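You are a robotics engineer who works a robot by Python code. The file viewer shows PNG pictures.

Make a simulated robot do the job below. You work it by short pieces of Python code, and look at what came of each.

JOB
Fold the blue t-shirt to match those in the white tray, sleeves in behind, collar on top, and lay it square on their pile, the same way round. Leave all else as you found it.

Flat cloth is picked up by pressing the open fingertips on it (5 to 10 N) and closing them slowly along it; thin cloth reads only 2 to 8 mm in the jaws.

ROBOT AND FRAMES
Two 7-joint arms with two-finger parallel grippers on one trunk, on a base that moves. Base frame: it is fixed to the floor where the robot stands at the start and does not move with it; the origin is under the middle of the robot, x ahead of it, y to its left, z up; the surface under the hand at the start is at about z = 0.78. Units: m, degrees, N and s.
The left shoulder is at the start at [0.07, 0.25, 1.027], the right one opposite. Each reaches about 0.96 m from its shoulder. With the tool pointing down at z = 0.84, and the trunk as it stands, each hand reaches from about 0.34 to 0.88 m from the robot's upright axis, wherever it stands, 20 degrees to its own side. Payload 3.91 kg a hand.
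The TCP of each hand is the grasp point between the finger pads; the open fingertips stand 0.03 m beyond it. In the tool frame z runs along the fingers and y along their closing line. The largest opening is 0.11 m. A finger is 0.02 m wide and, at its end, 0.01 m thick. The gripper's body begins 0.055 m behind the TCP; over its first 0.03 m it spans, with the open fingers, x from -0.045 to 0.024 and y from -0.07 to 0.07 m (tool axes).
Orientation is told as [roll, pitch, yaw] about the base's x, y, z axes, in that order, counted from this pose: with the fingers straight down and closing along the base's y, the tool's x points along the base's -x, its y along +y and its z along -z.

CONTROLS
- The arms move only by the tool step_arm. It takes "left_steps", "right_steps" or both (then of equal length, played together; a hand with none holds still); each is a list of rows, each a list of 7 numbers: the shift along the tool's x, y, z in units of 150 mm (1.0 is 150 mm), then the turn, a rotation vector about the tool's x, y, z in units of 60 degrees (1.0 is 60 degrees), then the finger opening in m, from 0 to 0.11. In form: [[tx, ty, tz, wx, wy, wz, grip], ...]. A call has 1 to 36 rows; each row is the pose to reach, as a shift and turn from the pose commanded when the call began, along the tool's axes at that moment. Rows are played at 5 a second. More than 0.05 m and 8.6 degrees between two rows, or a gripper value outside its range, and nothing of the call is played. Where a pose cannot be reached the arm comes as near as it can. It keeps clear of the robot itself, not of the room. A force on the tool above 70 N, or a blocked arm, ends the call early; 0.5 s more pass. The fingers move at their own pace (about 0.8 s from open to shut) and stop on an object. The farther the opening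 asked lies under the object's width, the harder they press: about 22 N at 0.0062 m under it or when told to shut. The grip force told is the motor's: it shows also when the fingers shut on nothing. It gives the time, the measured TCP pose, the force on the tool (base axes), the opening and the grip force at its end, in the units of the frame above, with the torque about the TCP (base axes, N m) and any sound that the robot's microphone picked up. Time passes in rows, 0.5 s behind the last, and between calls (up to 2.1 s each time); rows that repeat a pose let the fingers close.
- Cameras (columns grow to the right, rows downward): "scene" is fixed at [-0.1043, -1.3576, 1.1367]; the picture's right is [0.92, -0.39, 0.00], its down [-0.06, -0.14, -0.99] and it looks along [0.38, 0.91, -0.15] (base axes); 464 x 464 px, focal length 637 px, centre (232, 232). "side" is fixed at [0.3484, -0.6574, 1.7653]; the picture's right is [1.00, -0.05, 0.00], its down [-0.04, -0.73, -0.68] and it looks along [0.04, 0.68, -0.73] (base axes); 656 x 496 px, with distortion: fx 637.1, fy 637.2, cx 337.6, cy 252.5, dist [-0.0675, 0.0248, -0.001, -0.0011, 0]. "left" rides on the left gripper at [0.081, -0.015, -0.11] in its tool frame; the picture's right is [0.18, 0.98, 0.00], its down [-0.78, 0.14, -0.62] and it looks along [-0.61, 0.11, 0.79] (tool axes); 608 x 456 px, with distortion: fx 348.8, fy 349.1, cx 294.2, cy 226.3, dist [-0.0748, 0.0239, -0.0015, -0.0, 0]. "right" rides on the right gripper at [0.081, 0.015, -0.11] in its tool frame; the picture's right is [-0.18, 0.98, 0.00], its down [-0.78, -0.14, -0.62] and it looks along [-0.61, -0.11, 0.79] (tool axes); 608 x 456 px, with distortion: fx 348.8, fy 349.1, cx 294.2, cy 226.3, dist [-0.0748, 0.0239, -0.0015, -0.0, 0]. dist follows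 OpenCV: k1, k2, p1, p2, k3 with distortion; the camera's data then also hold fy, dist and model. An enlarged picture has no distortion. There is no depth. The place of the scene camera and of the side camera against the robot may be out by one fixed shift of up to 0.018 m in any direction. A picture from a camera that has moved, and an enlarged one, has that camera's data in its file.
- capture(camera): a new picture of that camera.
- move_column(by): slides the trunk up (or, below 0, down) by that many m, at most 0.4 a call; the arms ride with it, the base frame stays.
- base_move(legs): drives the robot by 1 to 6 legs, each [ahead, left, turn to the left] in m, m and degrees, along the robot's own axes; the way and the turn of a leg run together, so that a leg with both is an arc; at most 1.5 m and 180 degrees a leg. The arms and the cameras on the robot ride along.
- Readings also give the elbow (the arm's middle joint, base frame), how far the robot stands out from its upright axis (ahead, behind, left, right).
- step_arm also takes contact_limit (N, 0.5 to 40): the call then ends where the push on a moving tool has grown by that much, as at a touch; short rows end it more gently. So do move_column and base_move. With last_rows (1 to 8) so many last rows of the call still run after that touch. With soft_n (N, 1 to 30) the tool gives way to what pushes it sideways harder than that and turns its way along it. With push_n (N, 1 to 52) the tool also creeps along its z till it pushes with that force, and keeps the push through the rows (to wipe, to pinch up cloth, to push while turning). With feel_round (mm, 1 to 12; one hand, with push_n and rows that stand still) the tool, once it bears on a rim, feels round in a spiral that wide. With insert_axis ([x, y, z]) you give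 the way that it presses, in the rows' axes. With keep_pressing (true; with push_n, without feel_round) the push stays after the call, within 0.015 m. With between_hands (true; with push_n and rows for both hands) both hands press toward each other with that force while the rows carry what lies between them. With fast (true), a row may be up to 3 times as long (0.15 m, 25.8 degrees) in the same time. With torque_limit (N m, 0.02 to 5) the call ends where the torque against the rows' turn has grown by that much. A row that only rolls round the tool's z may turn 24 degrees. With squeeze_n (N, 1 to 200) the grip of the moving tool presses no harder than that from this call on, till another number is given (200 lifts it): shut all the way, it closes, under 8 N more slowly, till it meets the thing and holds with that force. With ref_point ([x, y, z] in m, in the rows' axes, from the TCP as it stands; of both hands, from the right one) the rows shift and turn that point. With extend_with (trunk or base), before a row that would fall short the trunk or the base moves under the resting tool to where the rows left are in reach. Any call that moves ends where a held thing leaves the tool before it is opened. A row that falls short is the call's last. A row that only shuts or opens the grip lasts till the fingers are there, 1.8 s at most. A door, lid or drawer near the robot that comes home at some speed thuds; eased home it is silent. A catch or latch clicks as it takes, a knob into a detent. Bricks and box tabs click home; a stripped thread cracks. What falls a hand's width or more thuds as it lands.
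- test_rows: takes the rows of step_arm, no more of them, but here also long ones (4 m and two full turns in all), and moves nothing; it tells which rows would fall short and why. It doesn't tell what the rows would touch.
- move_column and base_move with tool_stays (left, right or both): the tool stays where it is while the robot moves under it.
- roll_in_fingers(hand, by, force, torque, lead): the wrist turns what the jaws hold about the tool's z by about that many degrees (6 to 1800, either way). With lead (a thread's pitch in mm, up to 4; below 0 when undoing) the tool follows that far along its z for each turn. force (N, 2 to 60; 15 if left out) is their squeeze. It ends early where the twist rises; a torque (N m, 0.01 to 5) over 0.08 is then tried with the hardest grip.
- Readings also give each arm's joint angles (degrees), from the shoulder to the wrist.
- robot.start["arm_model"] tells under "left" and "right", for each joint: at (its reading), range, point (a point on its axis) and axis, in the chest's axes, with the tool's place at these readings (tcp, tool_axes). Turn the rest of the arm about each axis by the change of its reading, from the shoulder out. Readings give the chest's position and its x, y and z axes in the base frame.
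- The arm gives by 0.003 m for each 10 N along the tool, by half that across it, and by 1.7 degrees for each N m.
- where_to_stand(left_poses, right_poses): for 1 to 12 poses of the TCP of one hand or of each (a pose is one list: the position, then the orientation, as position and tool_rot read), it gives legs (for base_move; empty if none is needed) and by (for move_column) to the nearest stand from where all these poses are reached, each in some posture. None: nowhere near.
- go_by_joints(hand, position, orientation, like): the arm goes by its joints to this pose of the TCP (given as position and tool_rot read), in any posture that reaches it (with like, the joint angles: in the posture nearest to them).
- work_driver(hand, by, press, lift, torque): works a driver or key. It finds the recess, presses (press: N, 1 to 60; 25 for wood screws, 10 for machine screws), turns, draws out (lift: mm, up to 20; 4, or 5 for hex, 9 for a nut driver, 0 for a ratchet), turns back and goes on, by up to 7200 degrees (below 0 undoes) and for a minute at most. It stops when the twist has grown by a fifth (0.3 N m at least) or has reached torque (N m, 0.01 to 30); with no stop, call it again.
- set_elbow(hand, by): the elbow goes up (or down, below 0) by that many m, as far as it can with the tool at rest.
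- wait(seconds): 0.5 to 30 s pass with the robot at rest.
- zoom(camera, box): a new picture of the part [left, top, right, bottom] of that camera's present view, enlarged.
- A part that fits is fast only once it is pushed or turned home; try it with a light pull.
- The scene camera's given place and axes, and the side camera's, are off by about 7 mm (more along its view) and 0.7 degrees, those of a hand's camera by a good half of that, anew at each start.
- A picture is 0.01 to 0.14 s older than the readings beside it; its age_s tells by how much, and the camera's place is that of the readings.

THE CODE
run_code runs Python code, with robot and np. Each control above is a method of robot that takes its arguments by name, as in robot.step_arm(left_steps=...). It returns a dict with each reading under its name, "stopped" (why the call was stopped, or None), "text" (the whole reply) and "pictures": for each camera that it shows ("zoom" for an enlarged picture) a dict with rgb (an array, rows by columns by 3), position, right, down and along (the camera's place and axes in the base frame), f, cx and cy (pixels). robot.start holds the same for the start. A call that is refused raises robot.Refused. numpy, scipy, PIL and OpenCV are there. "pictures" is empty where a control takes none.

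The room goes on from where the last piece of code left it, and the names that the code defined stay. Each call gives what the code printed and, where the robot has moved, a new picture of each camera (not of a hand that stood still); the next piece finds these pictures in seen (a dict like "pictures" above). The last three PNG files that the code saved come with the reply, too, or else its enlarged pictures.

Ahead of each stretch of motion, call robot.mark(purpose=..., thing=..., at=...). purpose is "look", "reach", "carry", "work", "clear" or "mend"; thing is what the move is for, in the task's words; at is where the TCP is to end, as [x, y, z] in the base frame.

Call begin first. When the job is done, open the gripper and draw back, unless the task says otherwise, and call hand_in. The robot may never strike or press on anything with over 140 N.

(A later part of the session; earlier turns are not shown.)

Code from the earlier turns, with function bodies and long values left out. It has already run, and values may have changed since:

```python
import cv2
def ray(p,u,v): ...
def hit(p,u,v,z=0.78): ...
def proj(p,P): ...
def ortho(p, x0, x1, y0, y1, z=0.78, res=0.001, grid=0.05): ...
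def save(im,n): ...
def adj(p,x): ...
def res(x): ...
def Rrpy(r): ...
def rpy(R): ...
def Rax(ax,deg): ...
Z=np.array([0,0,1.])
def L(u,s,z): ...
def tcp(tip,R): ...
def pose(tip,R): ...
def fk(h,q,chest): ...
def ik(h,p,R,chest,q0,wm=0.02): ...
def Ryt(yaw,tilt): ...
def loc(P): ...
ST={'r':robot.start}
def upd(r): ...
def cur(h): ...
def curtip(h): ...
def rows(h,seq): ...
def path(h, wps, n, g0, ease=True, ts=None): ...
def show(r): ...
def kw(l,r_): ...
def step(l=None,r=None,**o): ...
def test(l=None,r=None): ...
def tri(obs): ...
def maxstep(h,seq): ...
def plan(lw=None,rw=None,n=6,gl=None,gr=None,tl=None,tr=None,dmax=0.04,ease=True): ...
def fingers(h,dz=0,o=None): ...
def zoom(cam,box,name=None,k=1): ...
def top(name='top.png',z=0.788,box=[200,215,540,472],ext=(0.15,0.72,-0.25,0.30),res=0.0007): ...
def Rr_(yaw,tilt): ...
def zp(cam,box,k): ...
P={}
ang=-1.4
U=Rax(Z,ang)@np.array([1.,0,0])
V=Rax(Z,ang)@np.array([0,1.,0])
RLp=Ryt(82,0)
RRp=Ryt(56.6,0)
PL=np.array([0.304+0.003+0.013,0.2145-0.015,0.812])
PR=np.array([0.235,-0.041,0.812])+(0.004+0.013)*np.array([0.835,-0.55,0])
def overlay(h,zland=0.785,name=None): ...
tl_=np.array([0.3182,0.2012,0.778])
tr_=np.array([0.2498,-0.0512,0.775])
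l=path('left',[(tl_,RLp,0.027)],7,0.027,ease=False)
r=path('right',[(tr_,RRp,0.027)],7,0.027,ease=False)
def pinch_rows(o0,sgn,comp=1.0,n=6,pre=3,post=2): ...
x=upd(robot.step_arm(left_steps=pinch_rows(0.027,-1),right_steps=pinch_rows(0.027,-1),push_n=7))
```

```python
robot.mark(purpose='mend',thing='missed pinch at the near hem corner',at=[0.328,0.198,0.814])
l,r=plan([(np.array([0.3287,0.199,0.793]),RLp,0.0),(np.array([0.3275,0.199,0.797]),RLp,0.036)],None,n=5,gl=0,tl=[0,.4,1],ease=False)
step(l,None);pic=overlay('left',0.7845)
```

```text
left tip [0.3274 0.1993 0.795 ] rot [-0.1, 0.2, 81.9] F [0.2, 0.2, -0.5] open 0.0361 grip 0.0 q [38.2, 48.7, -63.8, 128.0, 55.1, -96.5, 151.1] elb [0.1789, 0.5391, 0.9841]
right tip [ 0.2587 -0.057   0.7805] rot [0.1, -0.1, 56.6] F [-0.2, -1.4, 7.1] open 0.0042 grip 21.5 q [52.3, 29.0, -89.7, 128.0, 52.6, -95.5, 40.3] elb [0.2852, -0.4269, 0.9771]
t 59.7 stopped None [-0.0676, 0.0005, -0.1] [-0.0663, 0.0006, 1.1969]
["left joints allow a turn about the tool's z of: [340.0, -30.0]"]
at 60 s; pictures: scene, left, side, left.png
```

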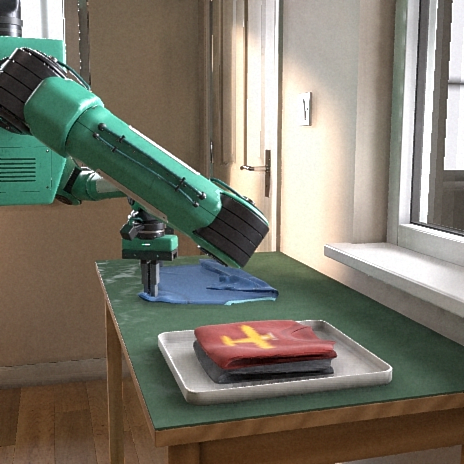

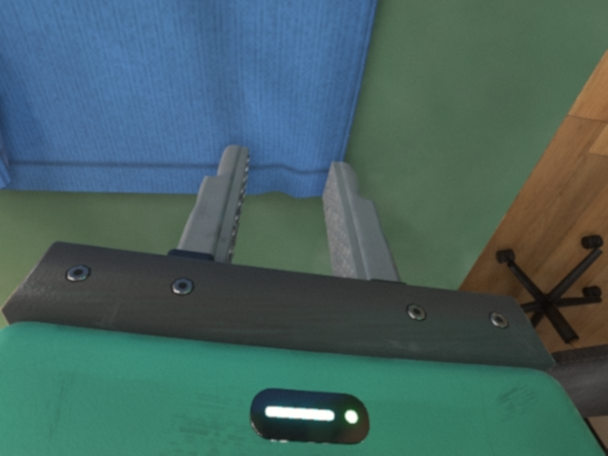

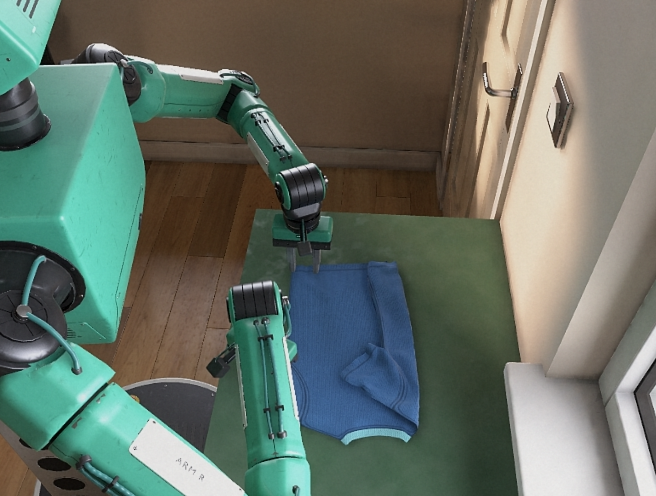

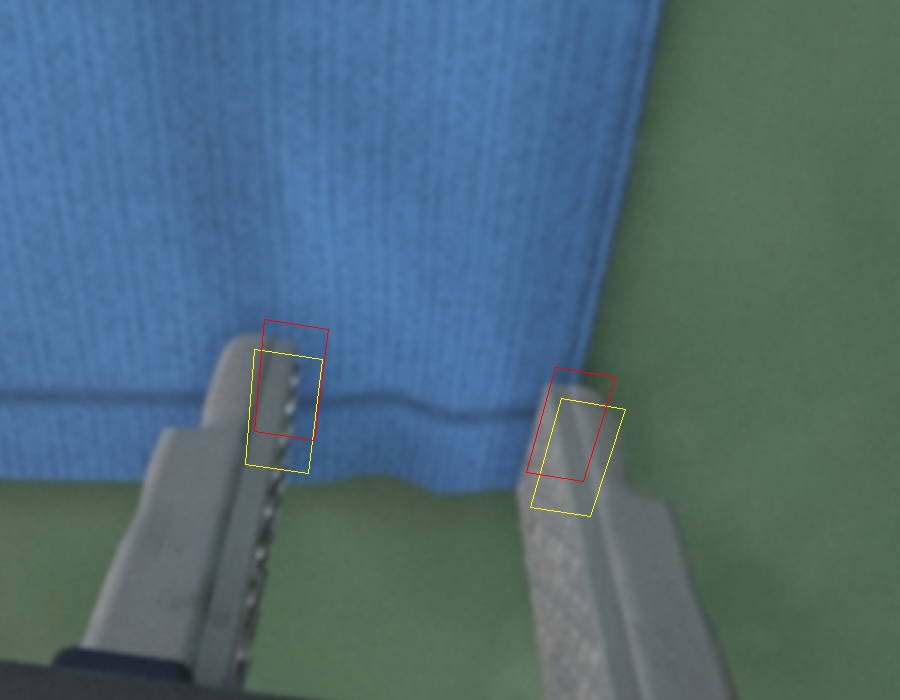

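```python
l=path('left',[(np.array([0.3238,0.2008,0.7855]),RLp,0.034)],3,0.034,ease=False)
step(l,None)
x=upd(robot.step_arm(left_steps=pinch_rows(0.034,-1,n=8),push_n=7));show(x)
zoom('left',[190,70,410,235],'a.png',1.5)
```

```text
left tip [0.3241 0.2006 0.7856] rot [-0.1, -0.2, 82.4] F [0.2, 0.2, -0.2] open 0.0331 grip 0.2 q [37.2, 48.8, -64.4, 127.8, 53.6, -95.9, 151.6] elb [0.175, 0.5391, 0.9809]
right tip [ 0.2587 -0.057   0.7805] rot [0.1, -0.1, 56.6] F [-0.1, -1.1, 7.0] open 0.0042 grip 22.2 q [52.3, 29.0, -89.7, 128.0, 52.6, -95.5, 40.3] elb [0.2852, -0.4269, 0.9771]
t 60.6 stopped None [-0.0676, 0.0005, -0.1] [-0.0664, 0.0006, 1.1969]
["left joints allow a turn about the tool's z of: [340.0, -40.0]"]
left tip [0.338  0.1981 0.7841] rot [-0.1, -0.3, 82.2] F [-2.0, 0.1, 6.7] open 0.0042 grip 22.2 q [38.0, 47.6, -64.0, 125.5, 54.0, -96.0, 150.1] elb [0.1819, 0.533, 0.979]
right tip [ 0.2588 -0.057   0.7805] rot [0.0, -0.2, 56.6] F [0.1, -0.8, 7.3] open 0.0042 grip 21.9 q [52.3, 29.0, -89.7, 127.9, 52.6, -95.5, 40.3] elb [0.2852, -0.4269, 0.9771]
t 63.8 stopped None [-0.0676, 0.0005, -0.1] [-0.0672, 0.0004, 1.1967]
["left joints allow a turn about the tool's z of: [340.0, -40.0]"]
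at 64 s; pictures: scene, left, side, a.png
```

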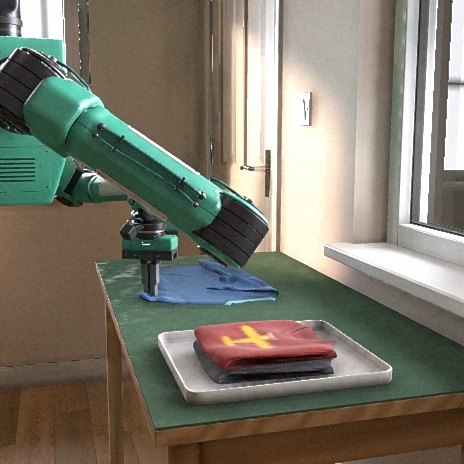

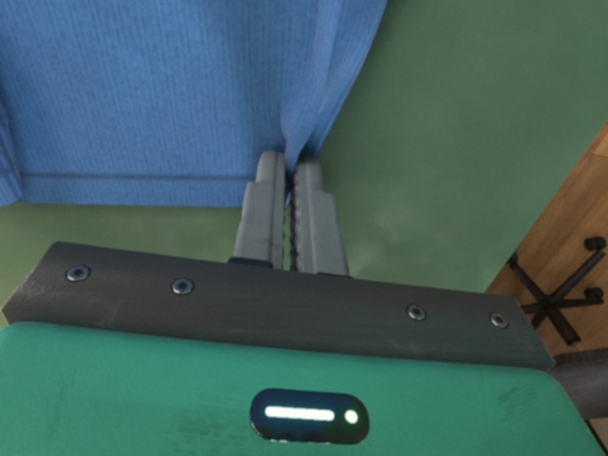

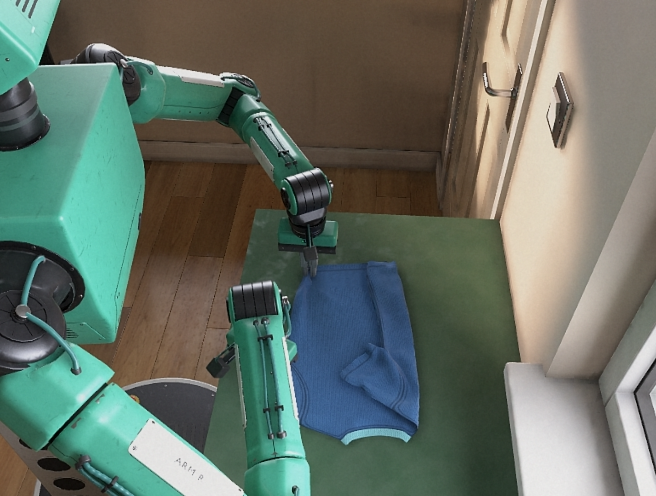

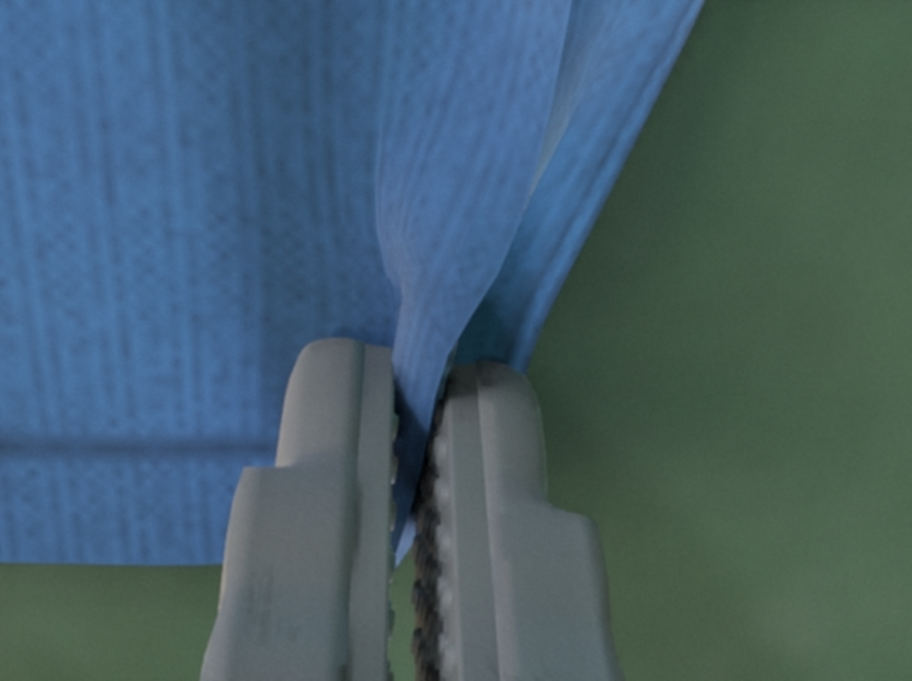

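```python
print(loc(curtip('left')),loc(curtip('right')))
def Rv(yaw,tilt): return Rax(V,tilt)@Ryt(yaw,0)
lw=[(L(-0.108,0.016,0.804),Rv(84,8),0),(L(-0.082,0.016,0.817),Rv(87,25),0),(L(-0.060,0.016,0.813),Rv(90,42),0),(L(-0.052,0.016,0.805),Rv(92,48),0)]
rw=[(L(-0.162,0.274,0.835),Rv(66,6),0),(L(-0.088,0.274,0.871),Rv(86,20),0),(L(-0.024,0.274,0.846),Rv(106,35),0),(L(-0.006,0.274,0.818),Rv(114,42),0)]
l,r=plan(lw,rw,n=18,gl=0,gr=0,tl=[0,.25,.55,.82,1],tr=[0,.25,.55,.82,1])
robot.mark(purpose='work',thing='fold the near side and sleeve of the blue t-shirt in',at=list(map(float,L(-0.006,0.274,0.84))))
x=test(l,r)
if 'every row' in x['text']:
    step(l,r);top('a.png');zoom('scene',[170,225,290,345],'b.png',2)
```

```text
[-0.1142  0.0156] [-0.1871  0.2727]
every row is in reach
left tip [0.401  0.1971 0.8018] rot [47.9, -2.5, 90.7] F [-0.2, 1.8, -1.2] open 0.0042 grip 22.5 q [69.1, 33.0, -94.4, 80.7, 109.9, -104.5, 141.4] elb [0.3239, 0.451, 1.0718]
right tip [ 0.4405 -0.063   0.8149] rot [39.1, -16.5, 107.6] F [0.0, 0.6, 0.0] open 0.0042 grip 22.4 q [66.6, 17.9, -84.7, 71.9, 104.2, -104.6, -57.0] elb [0.3559, -0.3539, 1.0451]
t 67.9 stopped None [-0.0676, 0.0005, -0.1] [-0.064, 0.0007, 1.1967]
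["left joints allow a turn about the tool's z of: [310.0, -30.0]", "right joints allow a turn about the tool's z of: [250.0, -110.0]"]
at 68 s; pictures: scene, right, left, side, a.png, b.png
```

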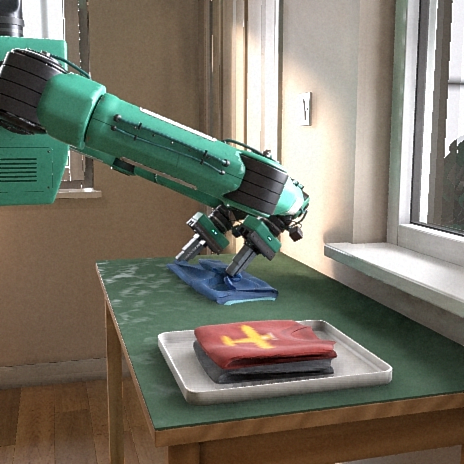

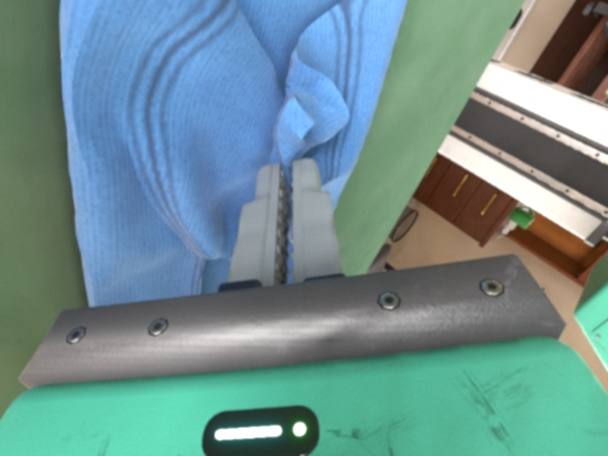

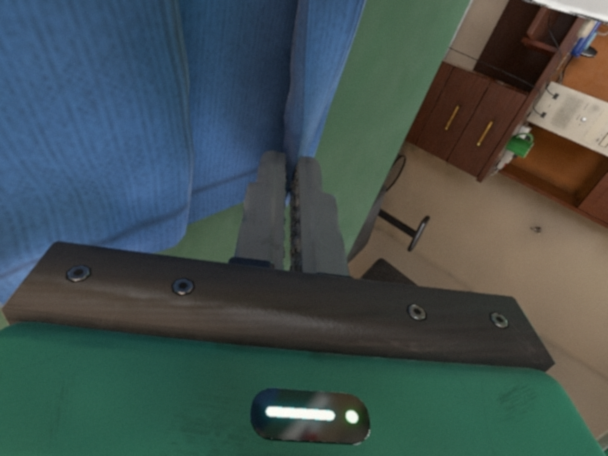

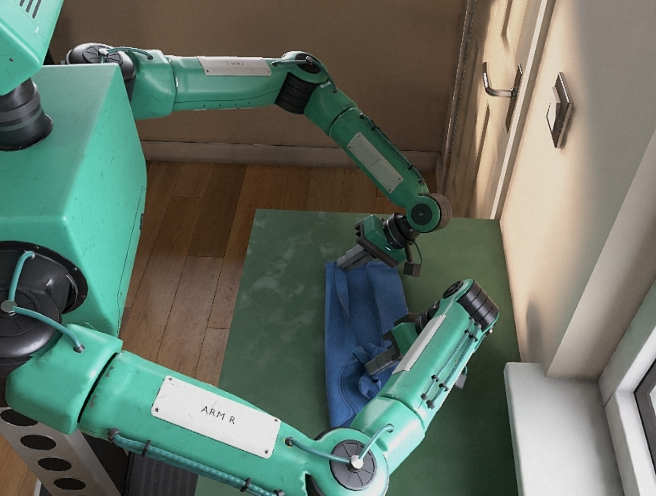

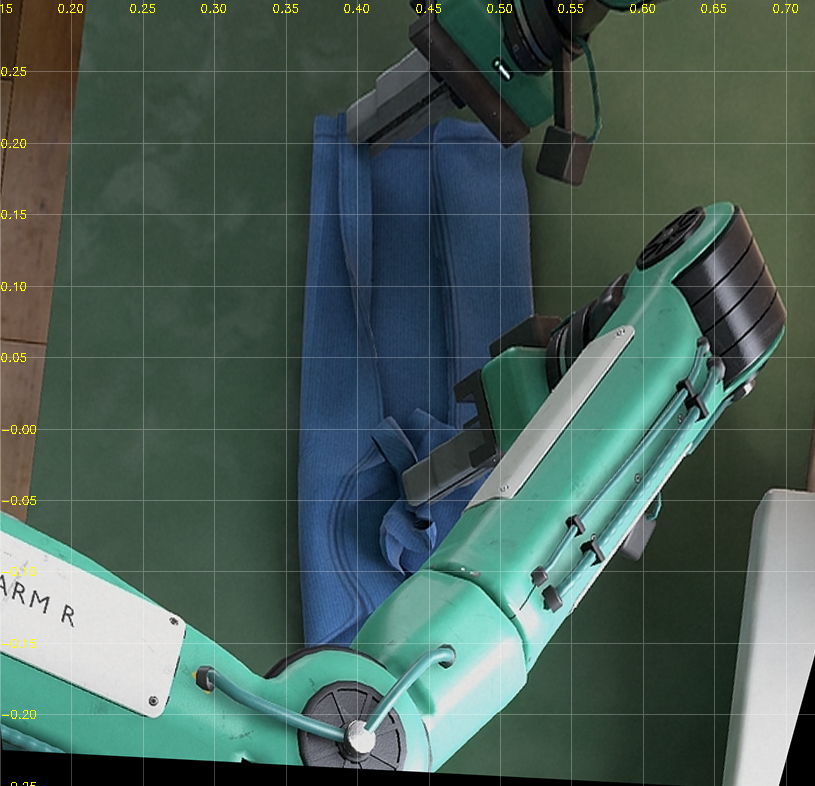

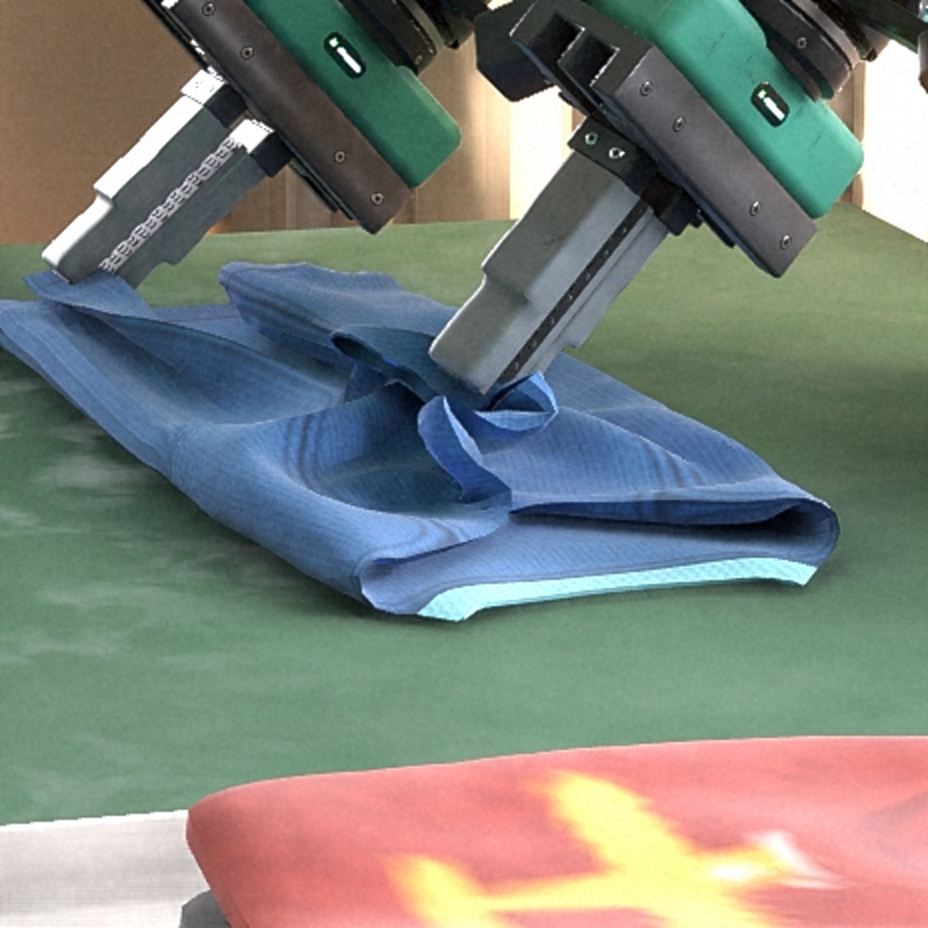

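```python
tL=curtip('left');tR=curtip('right');RL_=cur('left')[1];RR_=cur('right')[1]
a=tL+0.010*U+[0,0,0.001];b=tR+0.008*U-[0,0,0.003]
lw=[(a,RL_,0),(a+0.012*RL_[:,1],RL_,0.03),(a+0.012*RL_[:,1]-0.012*RL_[:,2]+0.004*U,RL_,0.03)]
rw=[(b,RR_,0),(b+0.012*RR_[:,1],RR_,0.03),(b+0.012*RR_[:,1]-0.012*RR_[:,2]+0.004*U,RR_,0.03)]
print(RL_[:,1],RR_[:,1])
l,r=plan(lw,rw,n=8,gl=0,gr=0,tl=[0,.3,.7,1],tr=[0,.3,.7,1],ease=False)
step(l,r);top('a.png');zoom('scene',[160,235,280,355],'b.png',2)
```

```text
[-0.66998119 -0.04055272  0.74126964] [-0.68555921 -0.40539011  0.60470441]
left tip [0.4152 0.196  0.8198] rot [48.2, -2.3, 90.6] F [0.0, 1.5, -1.0] open 0.03 grip 0.1 q [73.1, 32.0, -97.6, 78.9, 113.5, -104.6, 140.1] elb [0.3339, 0.4449, 1.0929]
right tip [ 0.4514 -0.0683  0.8279] rot [39.6, -16.7, 107.7] F [0.0, 0.4, 0.2] open 0.0296 grip 0.0 q [68.9, 17.8, -86.2, 70.3, 106.6, -105.3, -58.6] elb [0.3621, -0.3531, 1.059]
t 69.9 stopped None [-0.0676, 0.0005, -0.1] [-0.064, 0.0007, 1.1965]
["left joints allow a turn about the tool's z of: [310.0, -30.0]", "right joints allow a turn about the tool's z of: [240.0, -110.0]"]
at 70 s; pictures: scene, right, left, side, a.png, b.png
```

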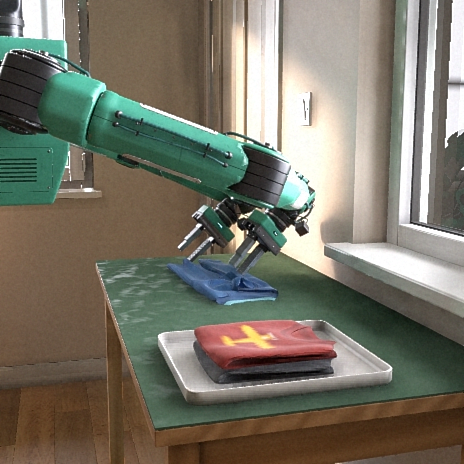

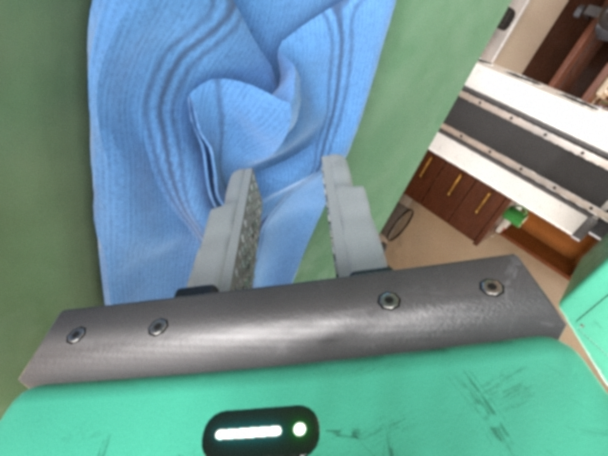

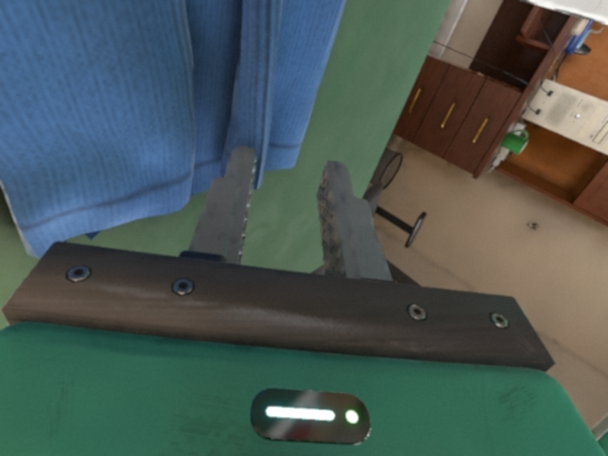

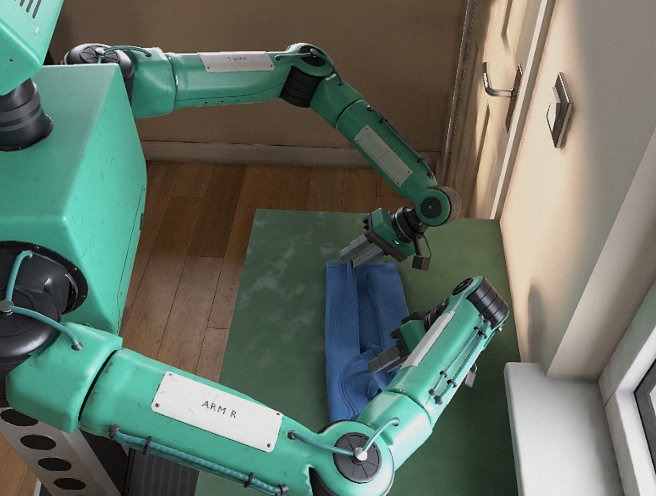

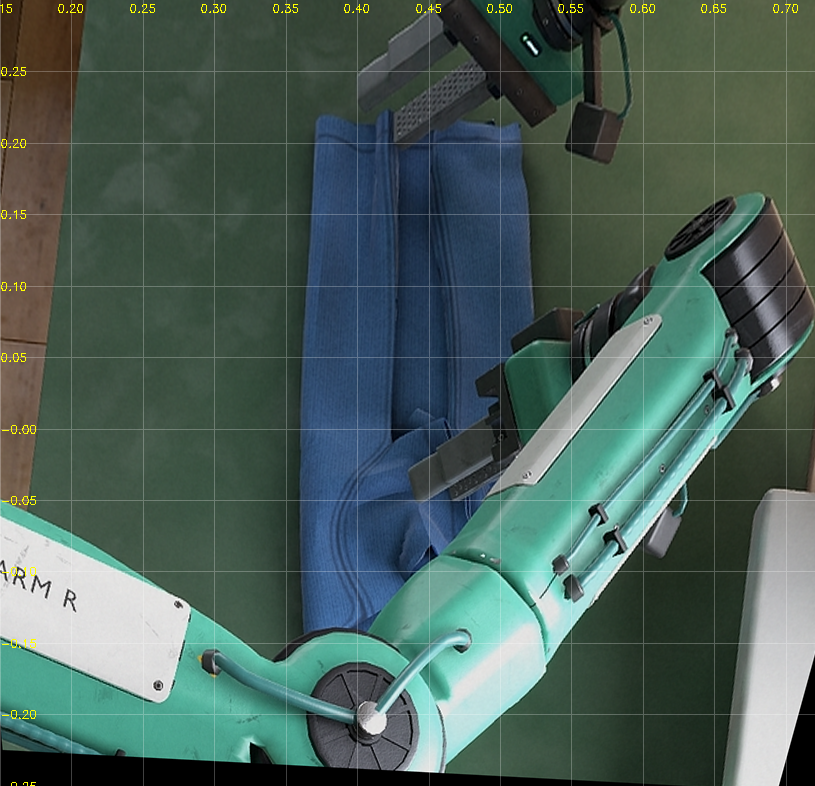

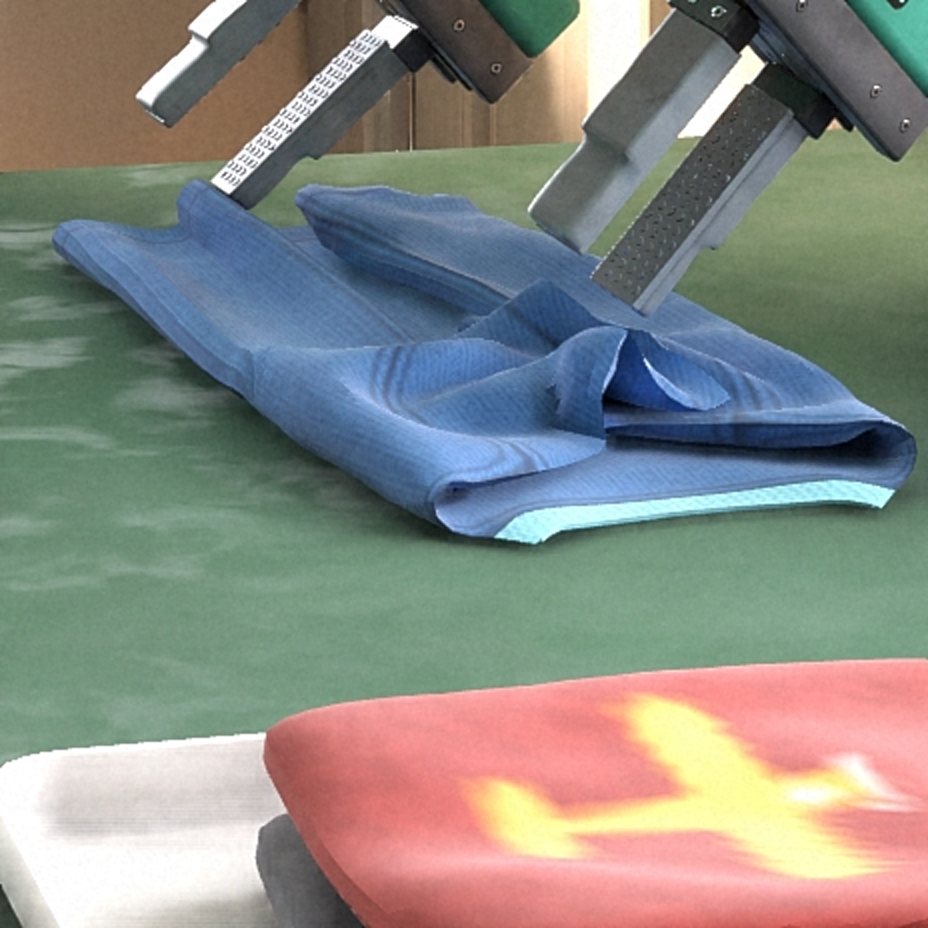

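```python
zoom('right',[150,0,410,195],'a.png',1.5);zoom('scene',[205,260,265,320],'b.png',2);zoom('side',[320,335,400,425],'c.png',1.5)
```

```text
at 70 s; pictures: a.png, b.png, c.png
```

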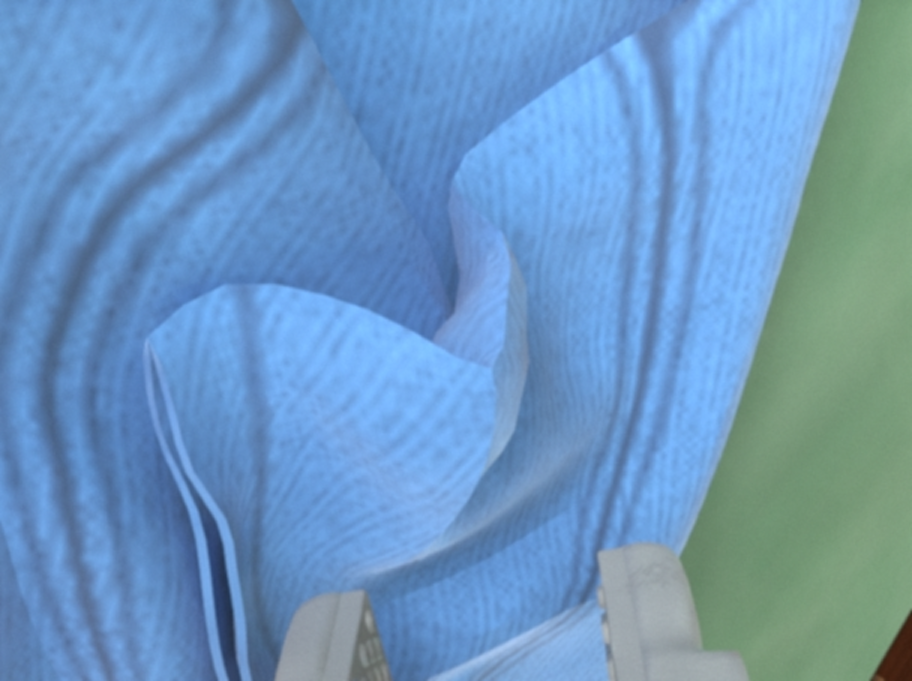

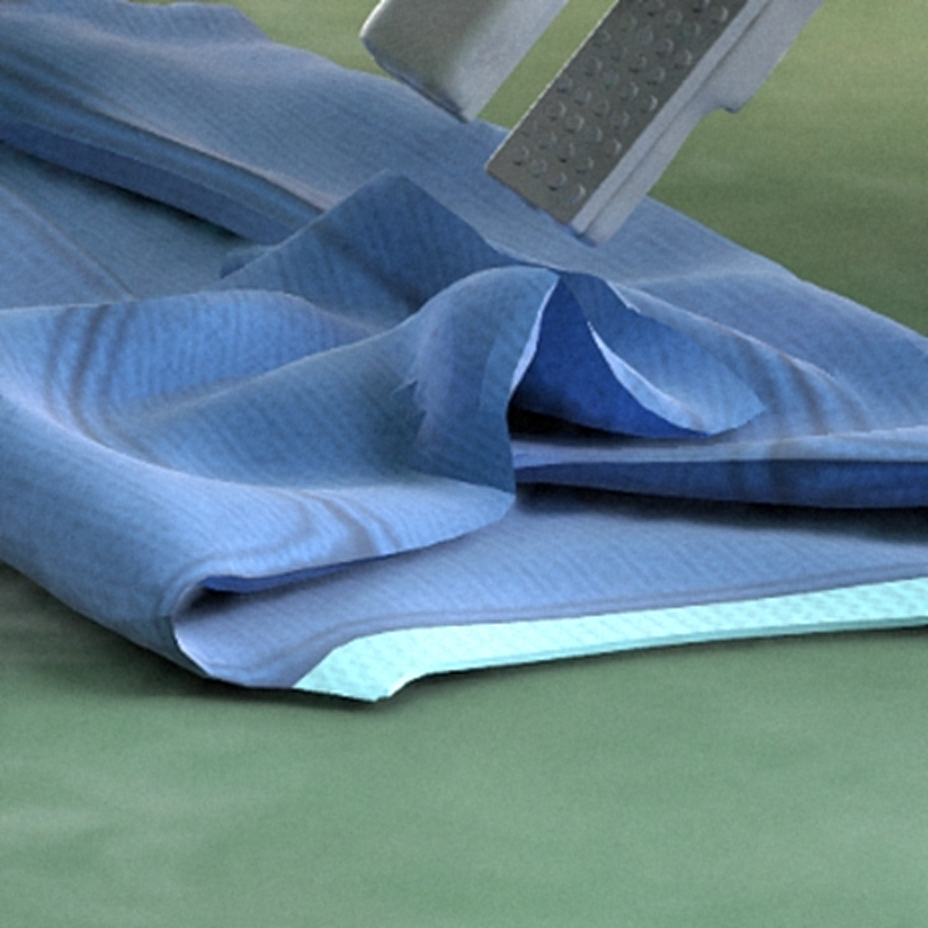

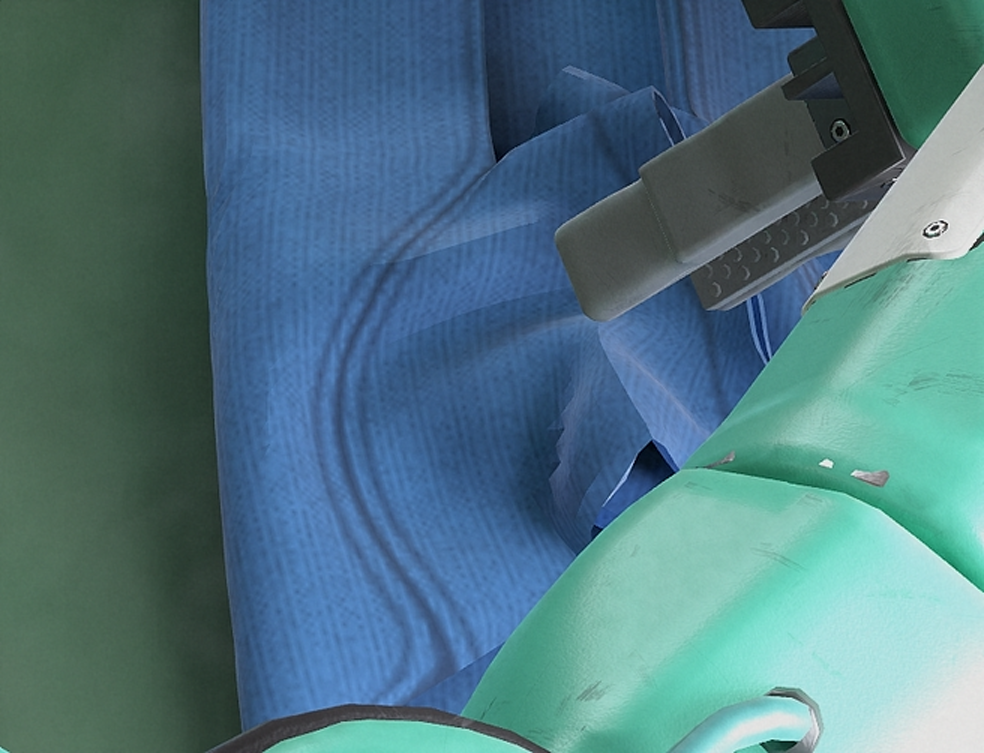

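```python
robot.mark(purpose='work',thing='smooth the near sleeve of the blue t-shirt flat',at=[0.398,-0.112,0.815])
Rs2=Ryt(108,0);Rs2=Rax(Rs2[:,0],5)@Rs2;print(Rs2.round(3))
assert Rs2[2,1]<0
RLh=Rv(ang,-12);RRh=Rv(180+ang,12)
lw=[(np.array([0.415,0.196,0.85]),Rv(50,20),0.035),(np.array([0.392,0.190,0.835]),RLh,0.042)]
rw=[(np.array([0.435,-0.088,0.845]),Rv(108,14),0.01),(np.array([0.401,-0.111,0.828]),Rs2,0.0),(np.array([0.399,-0.112,0.797]),Rs2,0.0)]
l,r=plan(lw,rw,n=12,tl=[0,.45,1],tr=[0,.4,.75,1])
x=test(l,r)
if 'every row' in x['text']:
    step(l,r)
    r=path('right',[(np.array([0.399,-0.112,0.778]),Rs2,0.0)],5,0,ease=False)
    step(None,r,contact_limit=3)
```

```text
[[ 0.309 -0.947  0.083]
 [-0.951 -0.308  0.027]
 [-0.    -0.087 -0.996]]
every row is in reach
left tip [0.3924 0.1893 0.8354] rot [0.4, -12.0, -1.3] F [2.0, 0.2, 0.4] open 0.0422 grip 0.2 q [76.6, 49.8, -100.7, 127.7, 57.6, -77.4, 81.9] elb [0.266, 0.5429, 1.1291]
right tip [ 0.3995 -0.1128  0.7965] rot [-5.4, 0.0, 108.1] F [-0.6, -0.4, 0.3] open 0.0 grip 17.3 q [67.7, 37.7, -93.7, 117.2, 61.2, -80.6, -25.9] elb [0.3041, -0.4791, 1.07]
t 74.0 stopped None [-0.0676, 0.0005, -0.1] [-0.0653, 0.0002, 1.1959]
["left joints allow a turn about the tool's z of: [270.0, -100.0]", "right joints allow a turn about the tool's z of: [230.0, -160.0]"]
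left tip [0.3924 0.1895 0.8351] rot [0.3, -11.9, -1.2] F [1.8, 0.1, 0.6] open 0.0422 grip 0.1 q [76.6, 49.8, -100.7, 127.6, 57.7, -77.4, 81.9] elb [0.2649, 0.5429, 1.1291]
right tip [ 0.3989 -0.112   0.7845] rot [-5.3, 0.1, 108.1] F [0.4, 0.0, 1.6] open 0.0 grip 17.3 q [66.6, 37.4, -94.2, 116.3, 59.9, -79.8, -26.0] elb [0.303, -0.4769, 1.0641]
t 75.5 stopped stopped in row 5 (right hand): the force on the tool changed by as much as was asked; the commanded pose now lies on the row's line, as far along as the tool got [-0.0676, 0.0005, -0.1] [-0.0653, 0.0003, 1.1959]
["right joints allow a turn about the tool's z of: [230.0, -160.0]", "stopped in row 5 (right hand): the force on the tool changed by as much as was asked; the commanded pose now lies on the row's line, as far along as the tool got"]
at 76 s; pictures: scene, right, left, side
```

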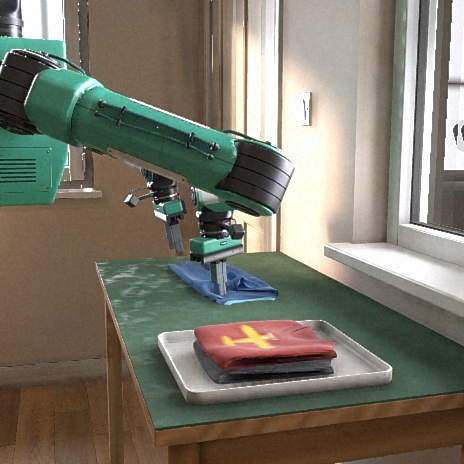

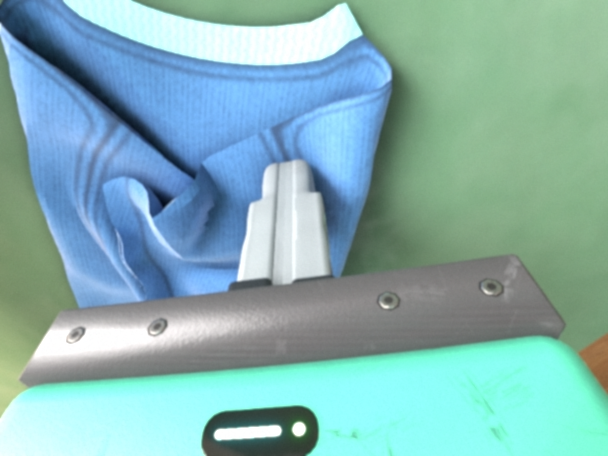

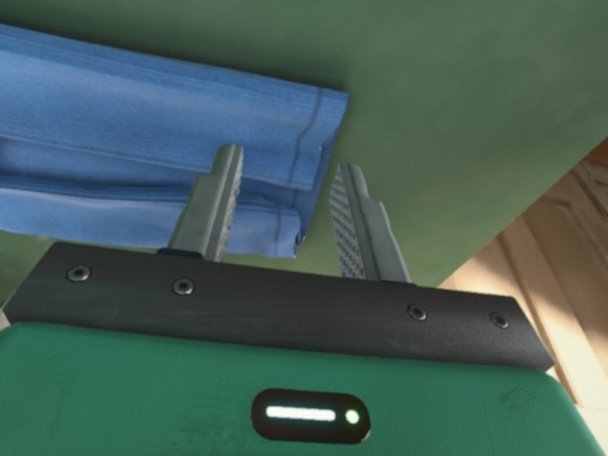

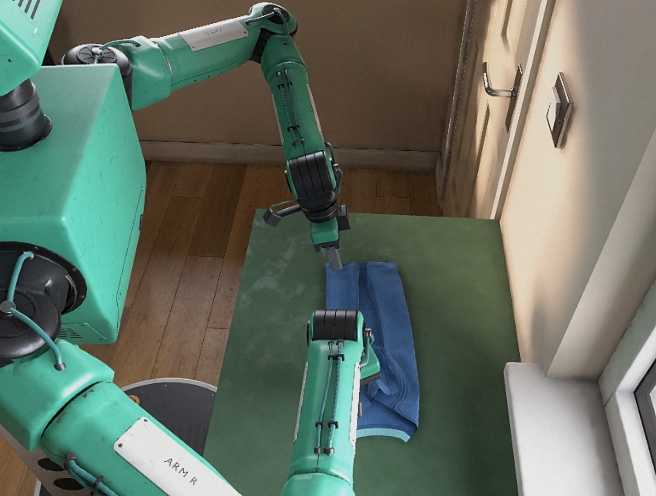

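```python
n=13
rr=[[0,-0.002/0.15,0.0005/0.15,0,0,0,0.0]]+[[0,-(0.105*min(i+0.7,n)/n)/2/0.15,0.0005/0.15,0,0,0,0.105*i/n] for i in range(1,n+1)]
x=upd(robot.step_arm(right_steps=rr));show(x)
zoom('scene',[160,235,280,355],'b.png',2)
```

```text
left tip [0.3925 0.1896 0.8352] rot [0.3, -11.9, -1.2] F [1.8, 0.2, 0.7] open 0.0422 grip 0.1 q [76.6, 49.8, -100.7, 127.6, 57.7, -77.4, 82.0] elb [0.2649, 0.5429, 1.1291]
right tip [ 0.4491 -0.0955  0.7889] rot [-4.7, 0.0, 108.0] F [-0.7, -0.1, 2.5] open 0.1049 grip 0.4 q [68.2, 33.1, -92.1, 107.2, 64.1, -79.7, -31.5] elb [0.322, -0.4519, 1.0671]
t 78.8 stopped None [-0.0676, 0.0005, -0.1] [-0.0652, 0.0004, 1.1959]
["right joints allow a turn about the tool's z of: [240.0, -150.0]"]
at 79 s; pictures: scene, right, side, b.png
```

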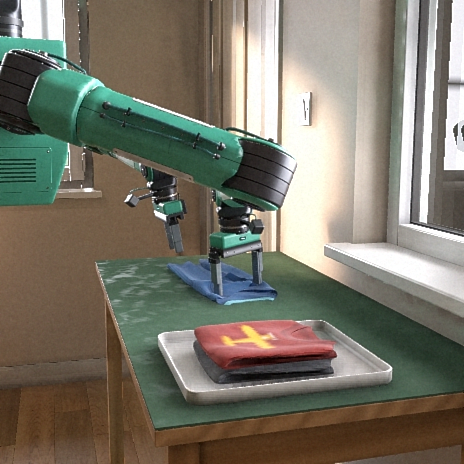

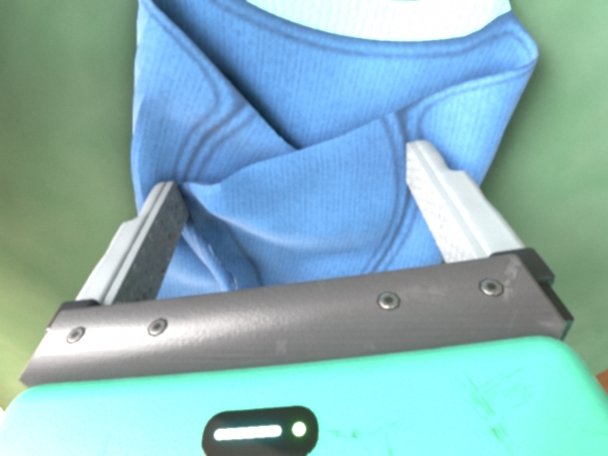

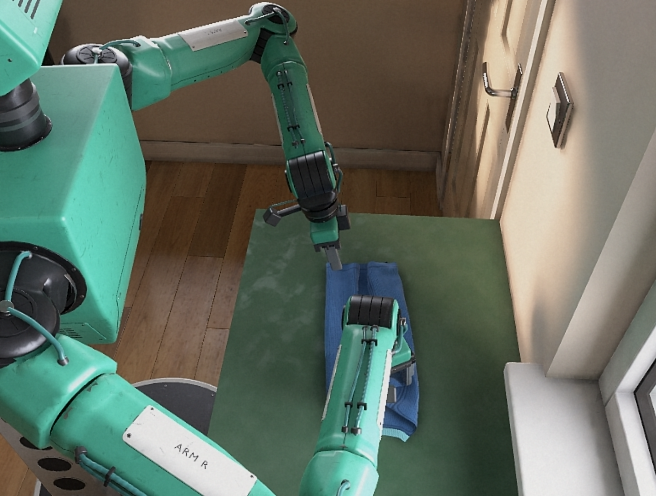

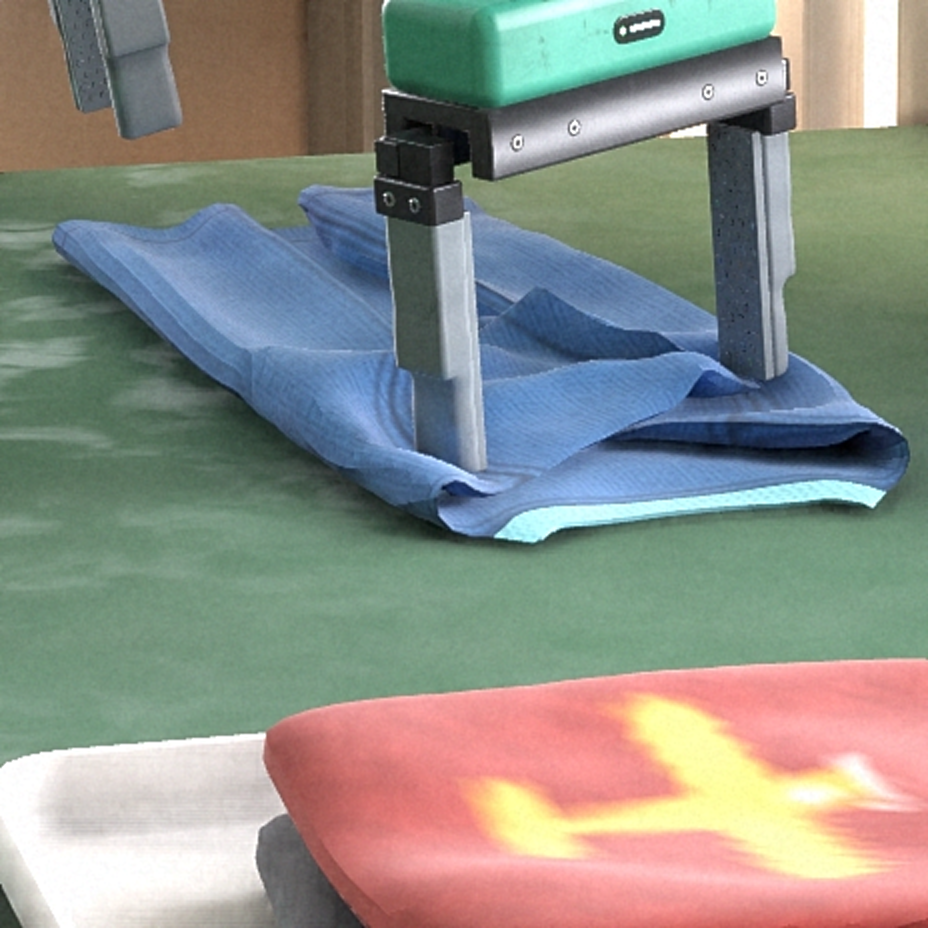

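```python
def segd(a,b,c,d):
    t=np.linspace(0,1,25)[:,None];A_=a+(b-a)*t;B_=c+(d-c)*t
    return np.linalg.norm(A_[:,None]-B_[None],axis=2).min()
def Rhf(h,roll,lean=12):  # roll>0: body toward -V (collar)
    return Rax(U,roll)@(Rv(ang,-lean) if h=='left' else Rv(180+ang,lean))
ch=np.array(ST['r']['chest position']);ql=np.array(ST['r']['left_joint angles']);qr=np.array(ST['r']['right_joint angles'])
for s_,z_,ro in ((0.035,0.786,0),(0.10,0.89,10),(0.2,0.925,22),(0.3,0.88,35),(0.346,0.815,42)):
    Rl=Rhf('left',ro);Rr=Rhf('right',ro)
    ql,el=ik('left',tcp(L(-0.058,s_,z_),Rl),Rl,ch,ql);qr,er=ik('right',tcp(L(0.042,s_,z_),Rr),Rr,ch,qr)
    Pl=fk('left',ql,ch)[2];Pr=fk('right',qr,ch)[2]
    print(s_,ql.round(),round(el,2),qr.round(),round(er,2),Pl[3].round(2),Pl[5].round(2),Pr[3].round(2),Pr[5].round(2),round(segd(Pl[3],Pl[5],Pr[3],Pr[5]),3))
tR=curtip('right')
robot.mark(purpose='reach',thing='hem of the blue t-shirt',at=[0.493,0.187,0.815])
rw=[(tR+[0,0,0.025],Rs2,0.105),(np.array([0.485,-0.02,0.862]),Rv(135,6),0.08),(np.array([0.503,0.12,0.86]),Rv(172,12),0.05),(np.array([0.496,0.186,0.835]),RRh,0.042)]
l,r=plan(None,rw,n=14,tr=[0,.14,.43,.78,1])
x=test(l,r)
if 'every row' in x['text']:
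    step(l,r);overlay('left',0.79);overlay('right',0.79);zoom('scene',[140,200,290,350],'b.png',2)
```

```text
0.035 [ 64.  47. -95. 123.  51. -78.  79.] 0.0 [  71.  -12.  -91.   51.   85.  -85. -115.] 0.0 [0.26 0.53 1.07] [0.35 0.18 1.  ] [ 0.37 -0.15  1.07] [0.54 0.17 1.  ] 0.171
0.1 [  89.   30. -106.  124.   69.  -88.   94.] 0.0 [  79.    6.  -90.   76.   95.  -81. -111.] 0.0 [0.35 0.44 1.19] [0.35 0.08 1.1 ] [ 0.39 -0.27  1.13] [0.54 0.07 1.1 ] 0.179
0.2 [ 102.    5. -112.  111.   86.  -90.  100.] 0.0 [  77.   25.  -83.   91.   99.  -77. -117.] 0.0 [0.39 0.27 1.27] [ 0.34 -0.07  1.12] [ 0.36 -0.4   1.12] [ 0.53 -0.07  1.12] 0.172
0.3 [  93.  -16. -114.   87.   88. -101.   96.] 0.0 [  62.   40.  -71.   95.  101.  -73. -135.] 0.0 [0.38 0.13 1.21] [ 0.34 -0.21  1.06] [ 0.28 -0.49  1.05] [ 0.53 -0.21  1.06] 0.147
0.346 [  73.  -23. -109.   67.   69. -115.   88.] 0.0 [  47.   42.  -60.   90.  101.  -73. -150.] 0.0 [0.34 0.08 1.09] [ 0.34 -0.28  0.97] [ 0.23 -0.5   0.99] [ 0.53 -0.28  0.97] 0.12
every row is in reach
left tip [0.3924 0.1901 0.8349] rot [0.3, -11.9, -1.2] F [1.5, 0.0, 0.5] open 0.0422 grip 0.0 q [76.6, 49.7, -100.7, 127.7, 57.7, -77.6, 82.1] elb [0.266, 0.5418, 1.1291]
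right tip [0.4962 0.1859 0.8343] rot [0.0, -11.8, 178.4] F [0.2, 0.1, 0.3] open 0.0418 grip 0.0 q [74.5, -12.0, -89.1, 54.0, 86.1, -88.8, -112.4] elb [0.374, -0.147, 1.093]
t 82.9 stopped None [-0.0676, 0.0005, -0.1] [-0.0646, 0.0021, 1.196]
["right joints allow a turn about the tool's z of: [280.0, -50.0]"]
at 83 s; pictures: scene, right, side, left.png, right.png, b.png
```

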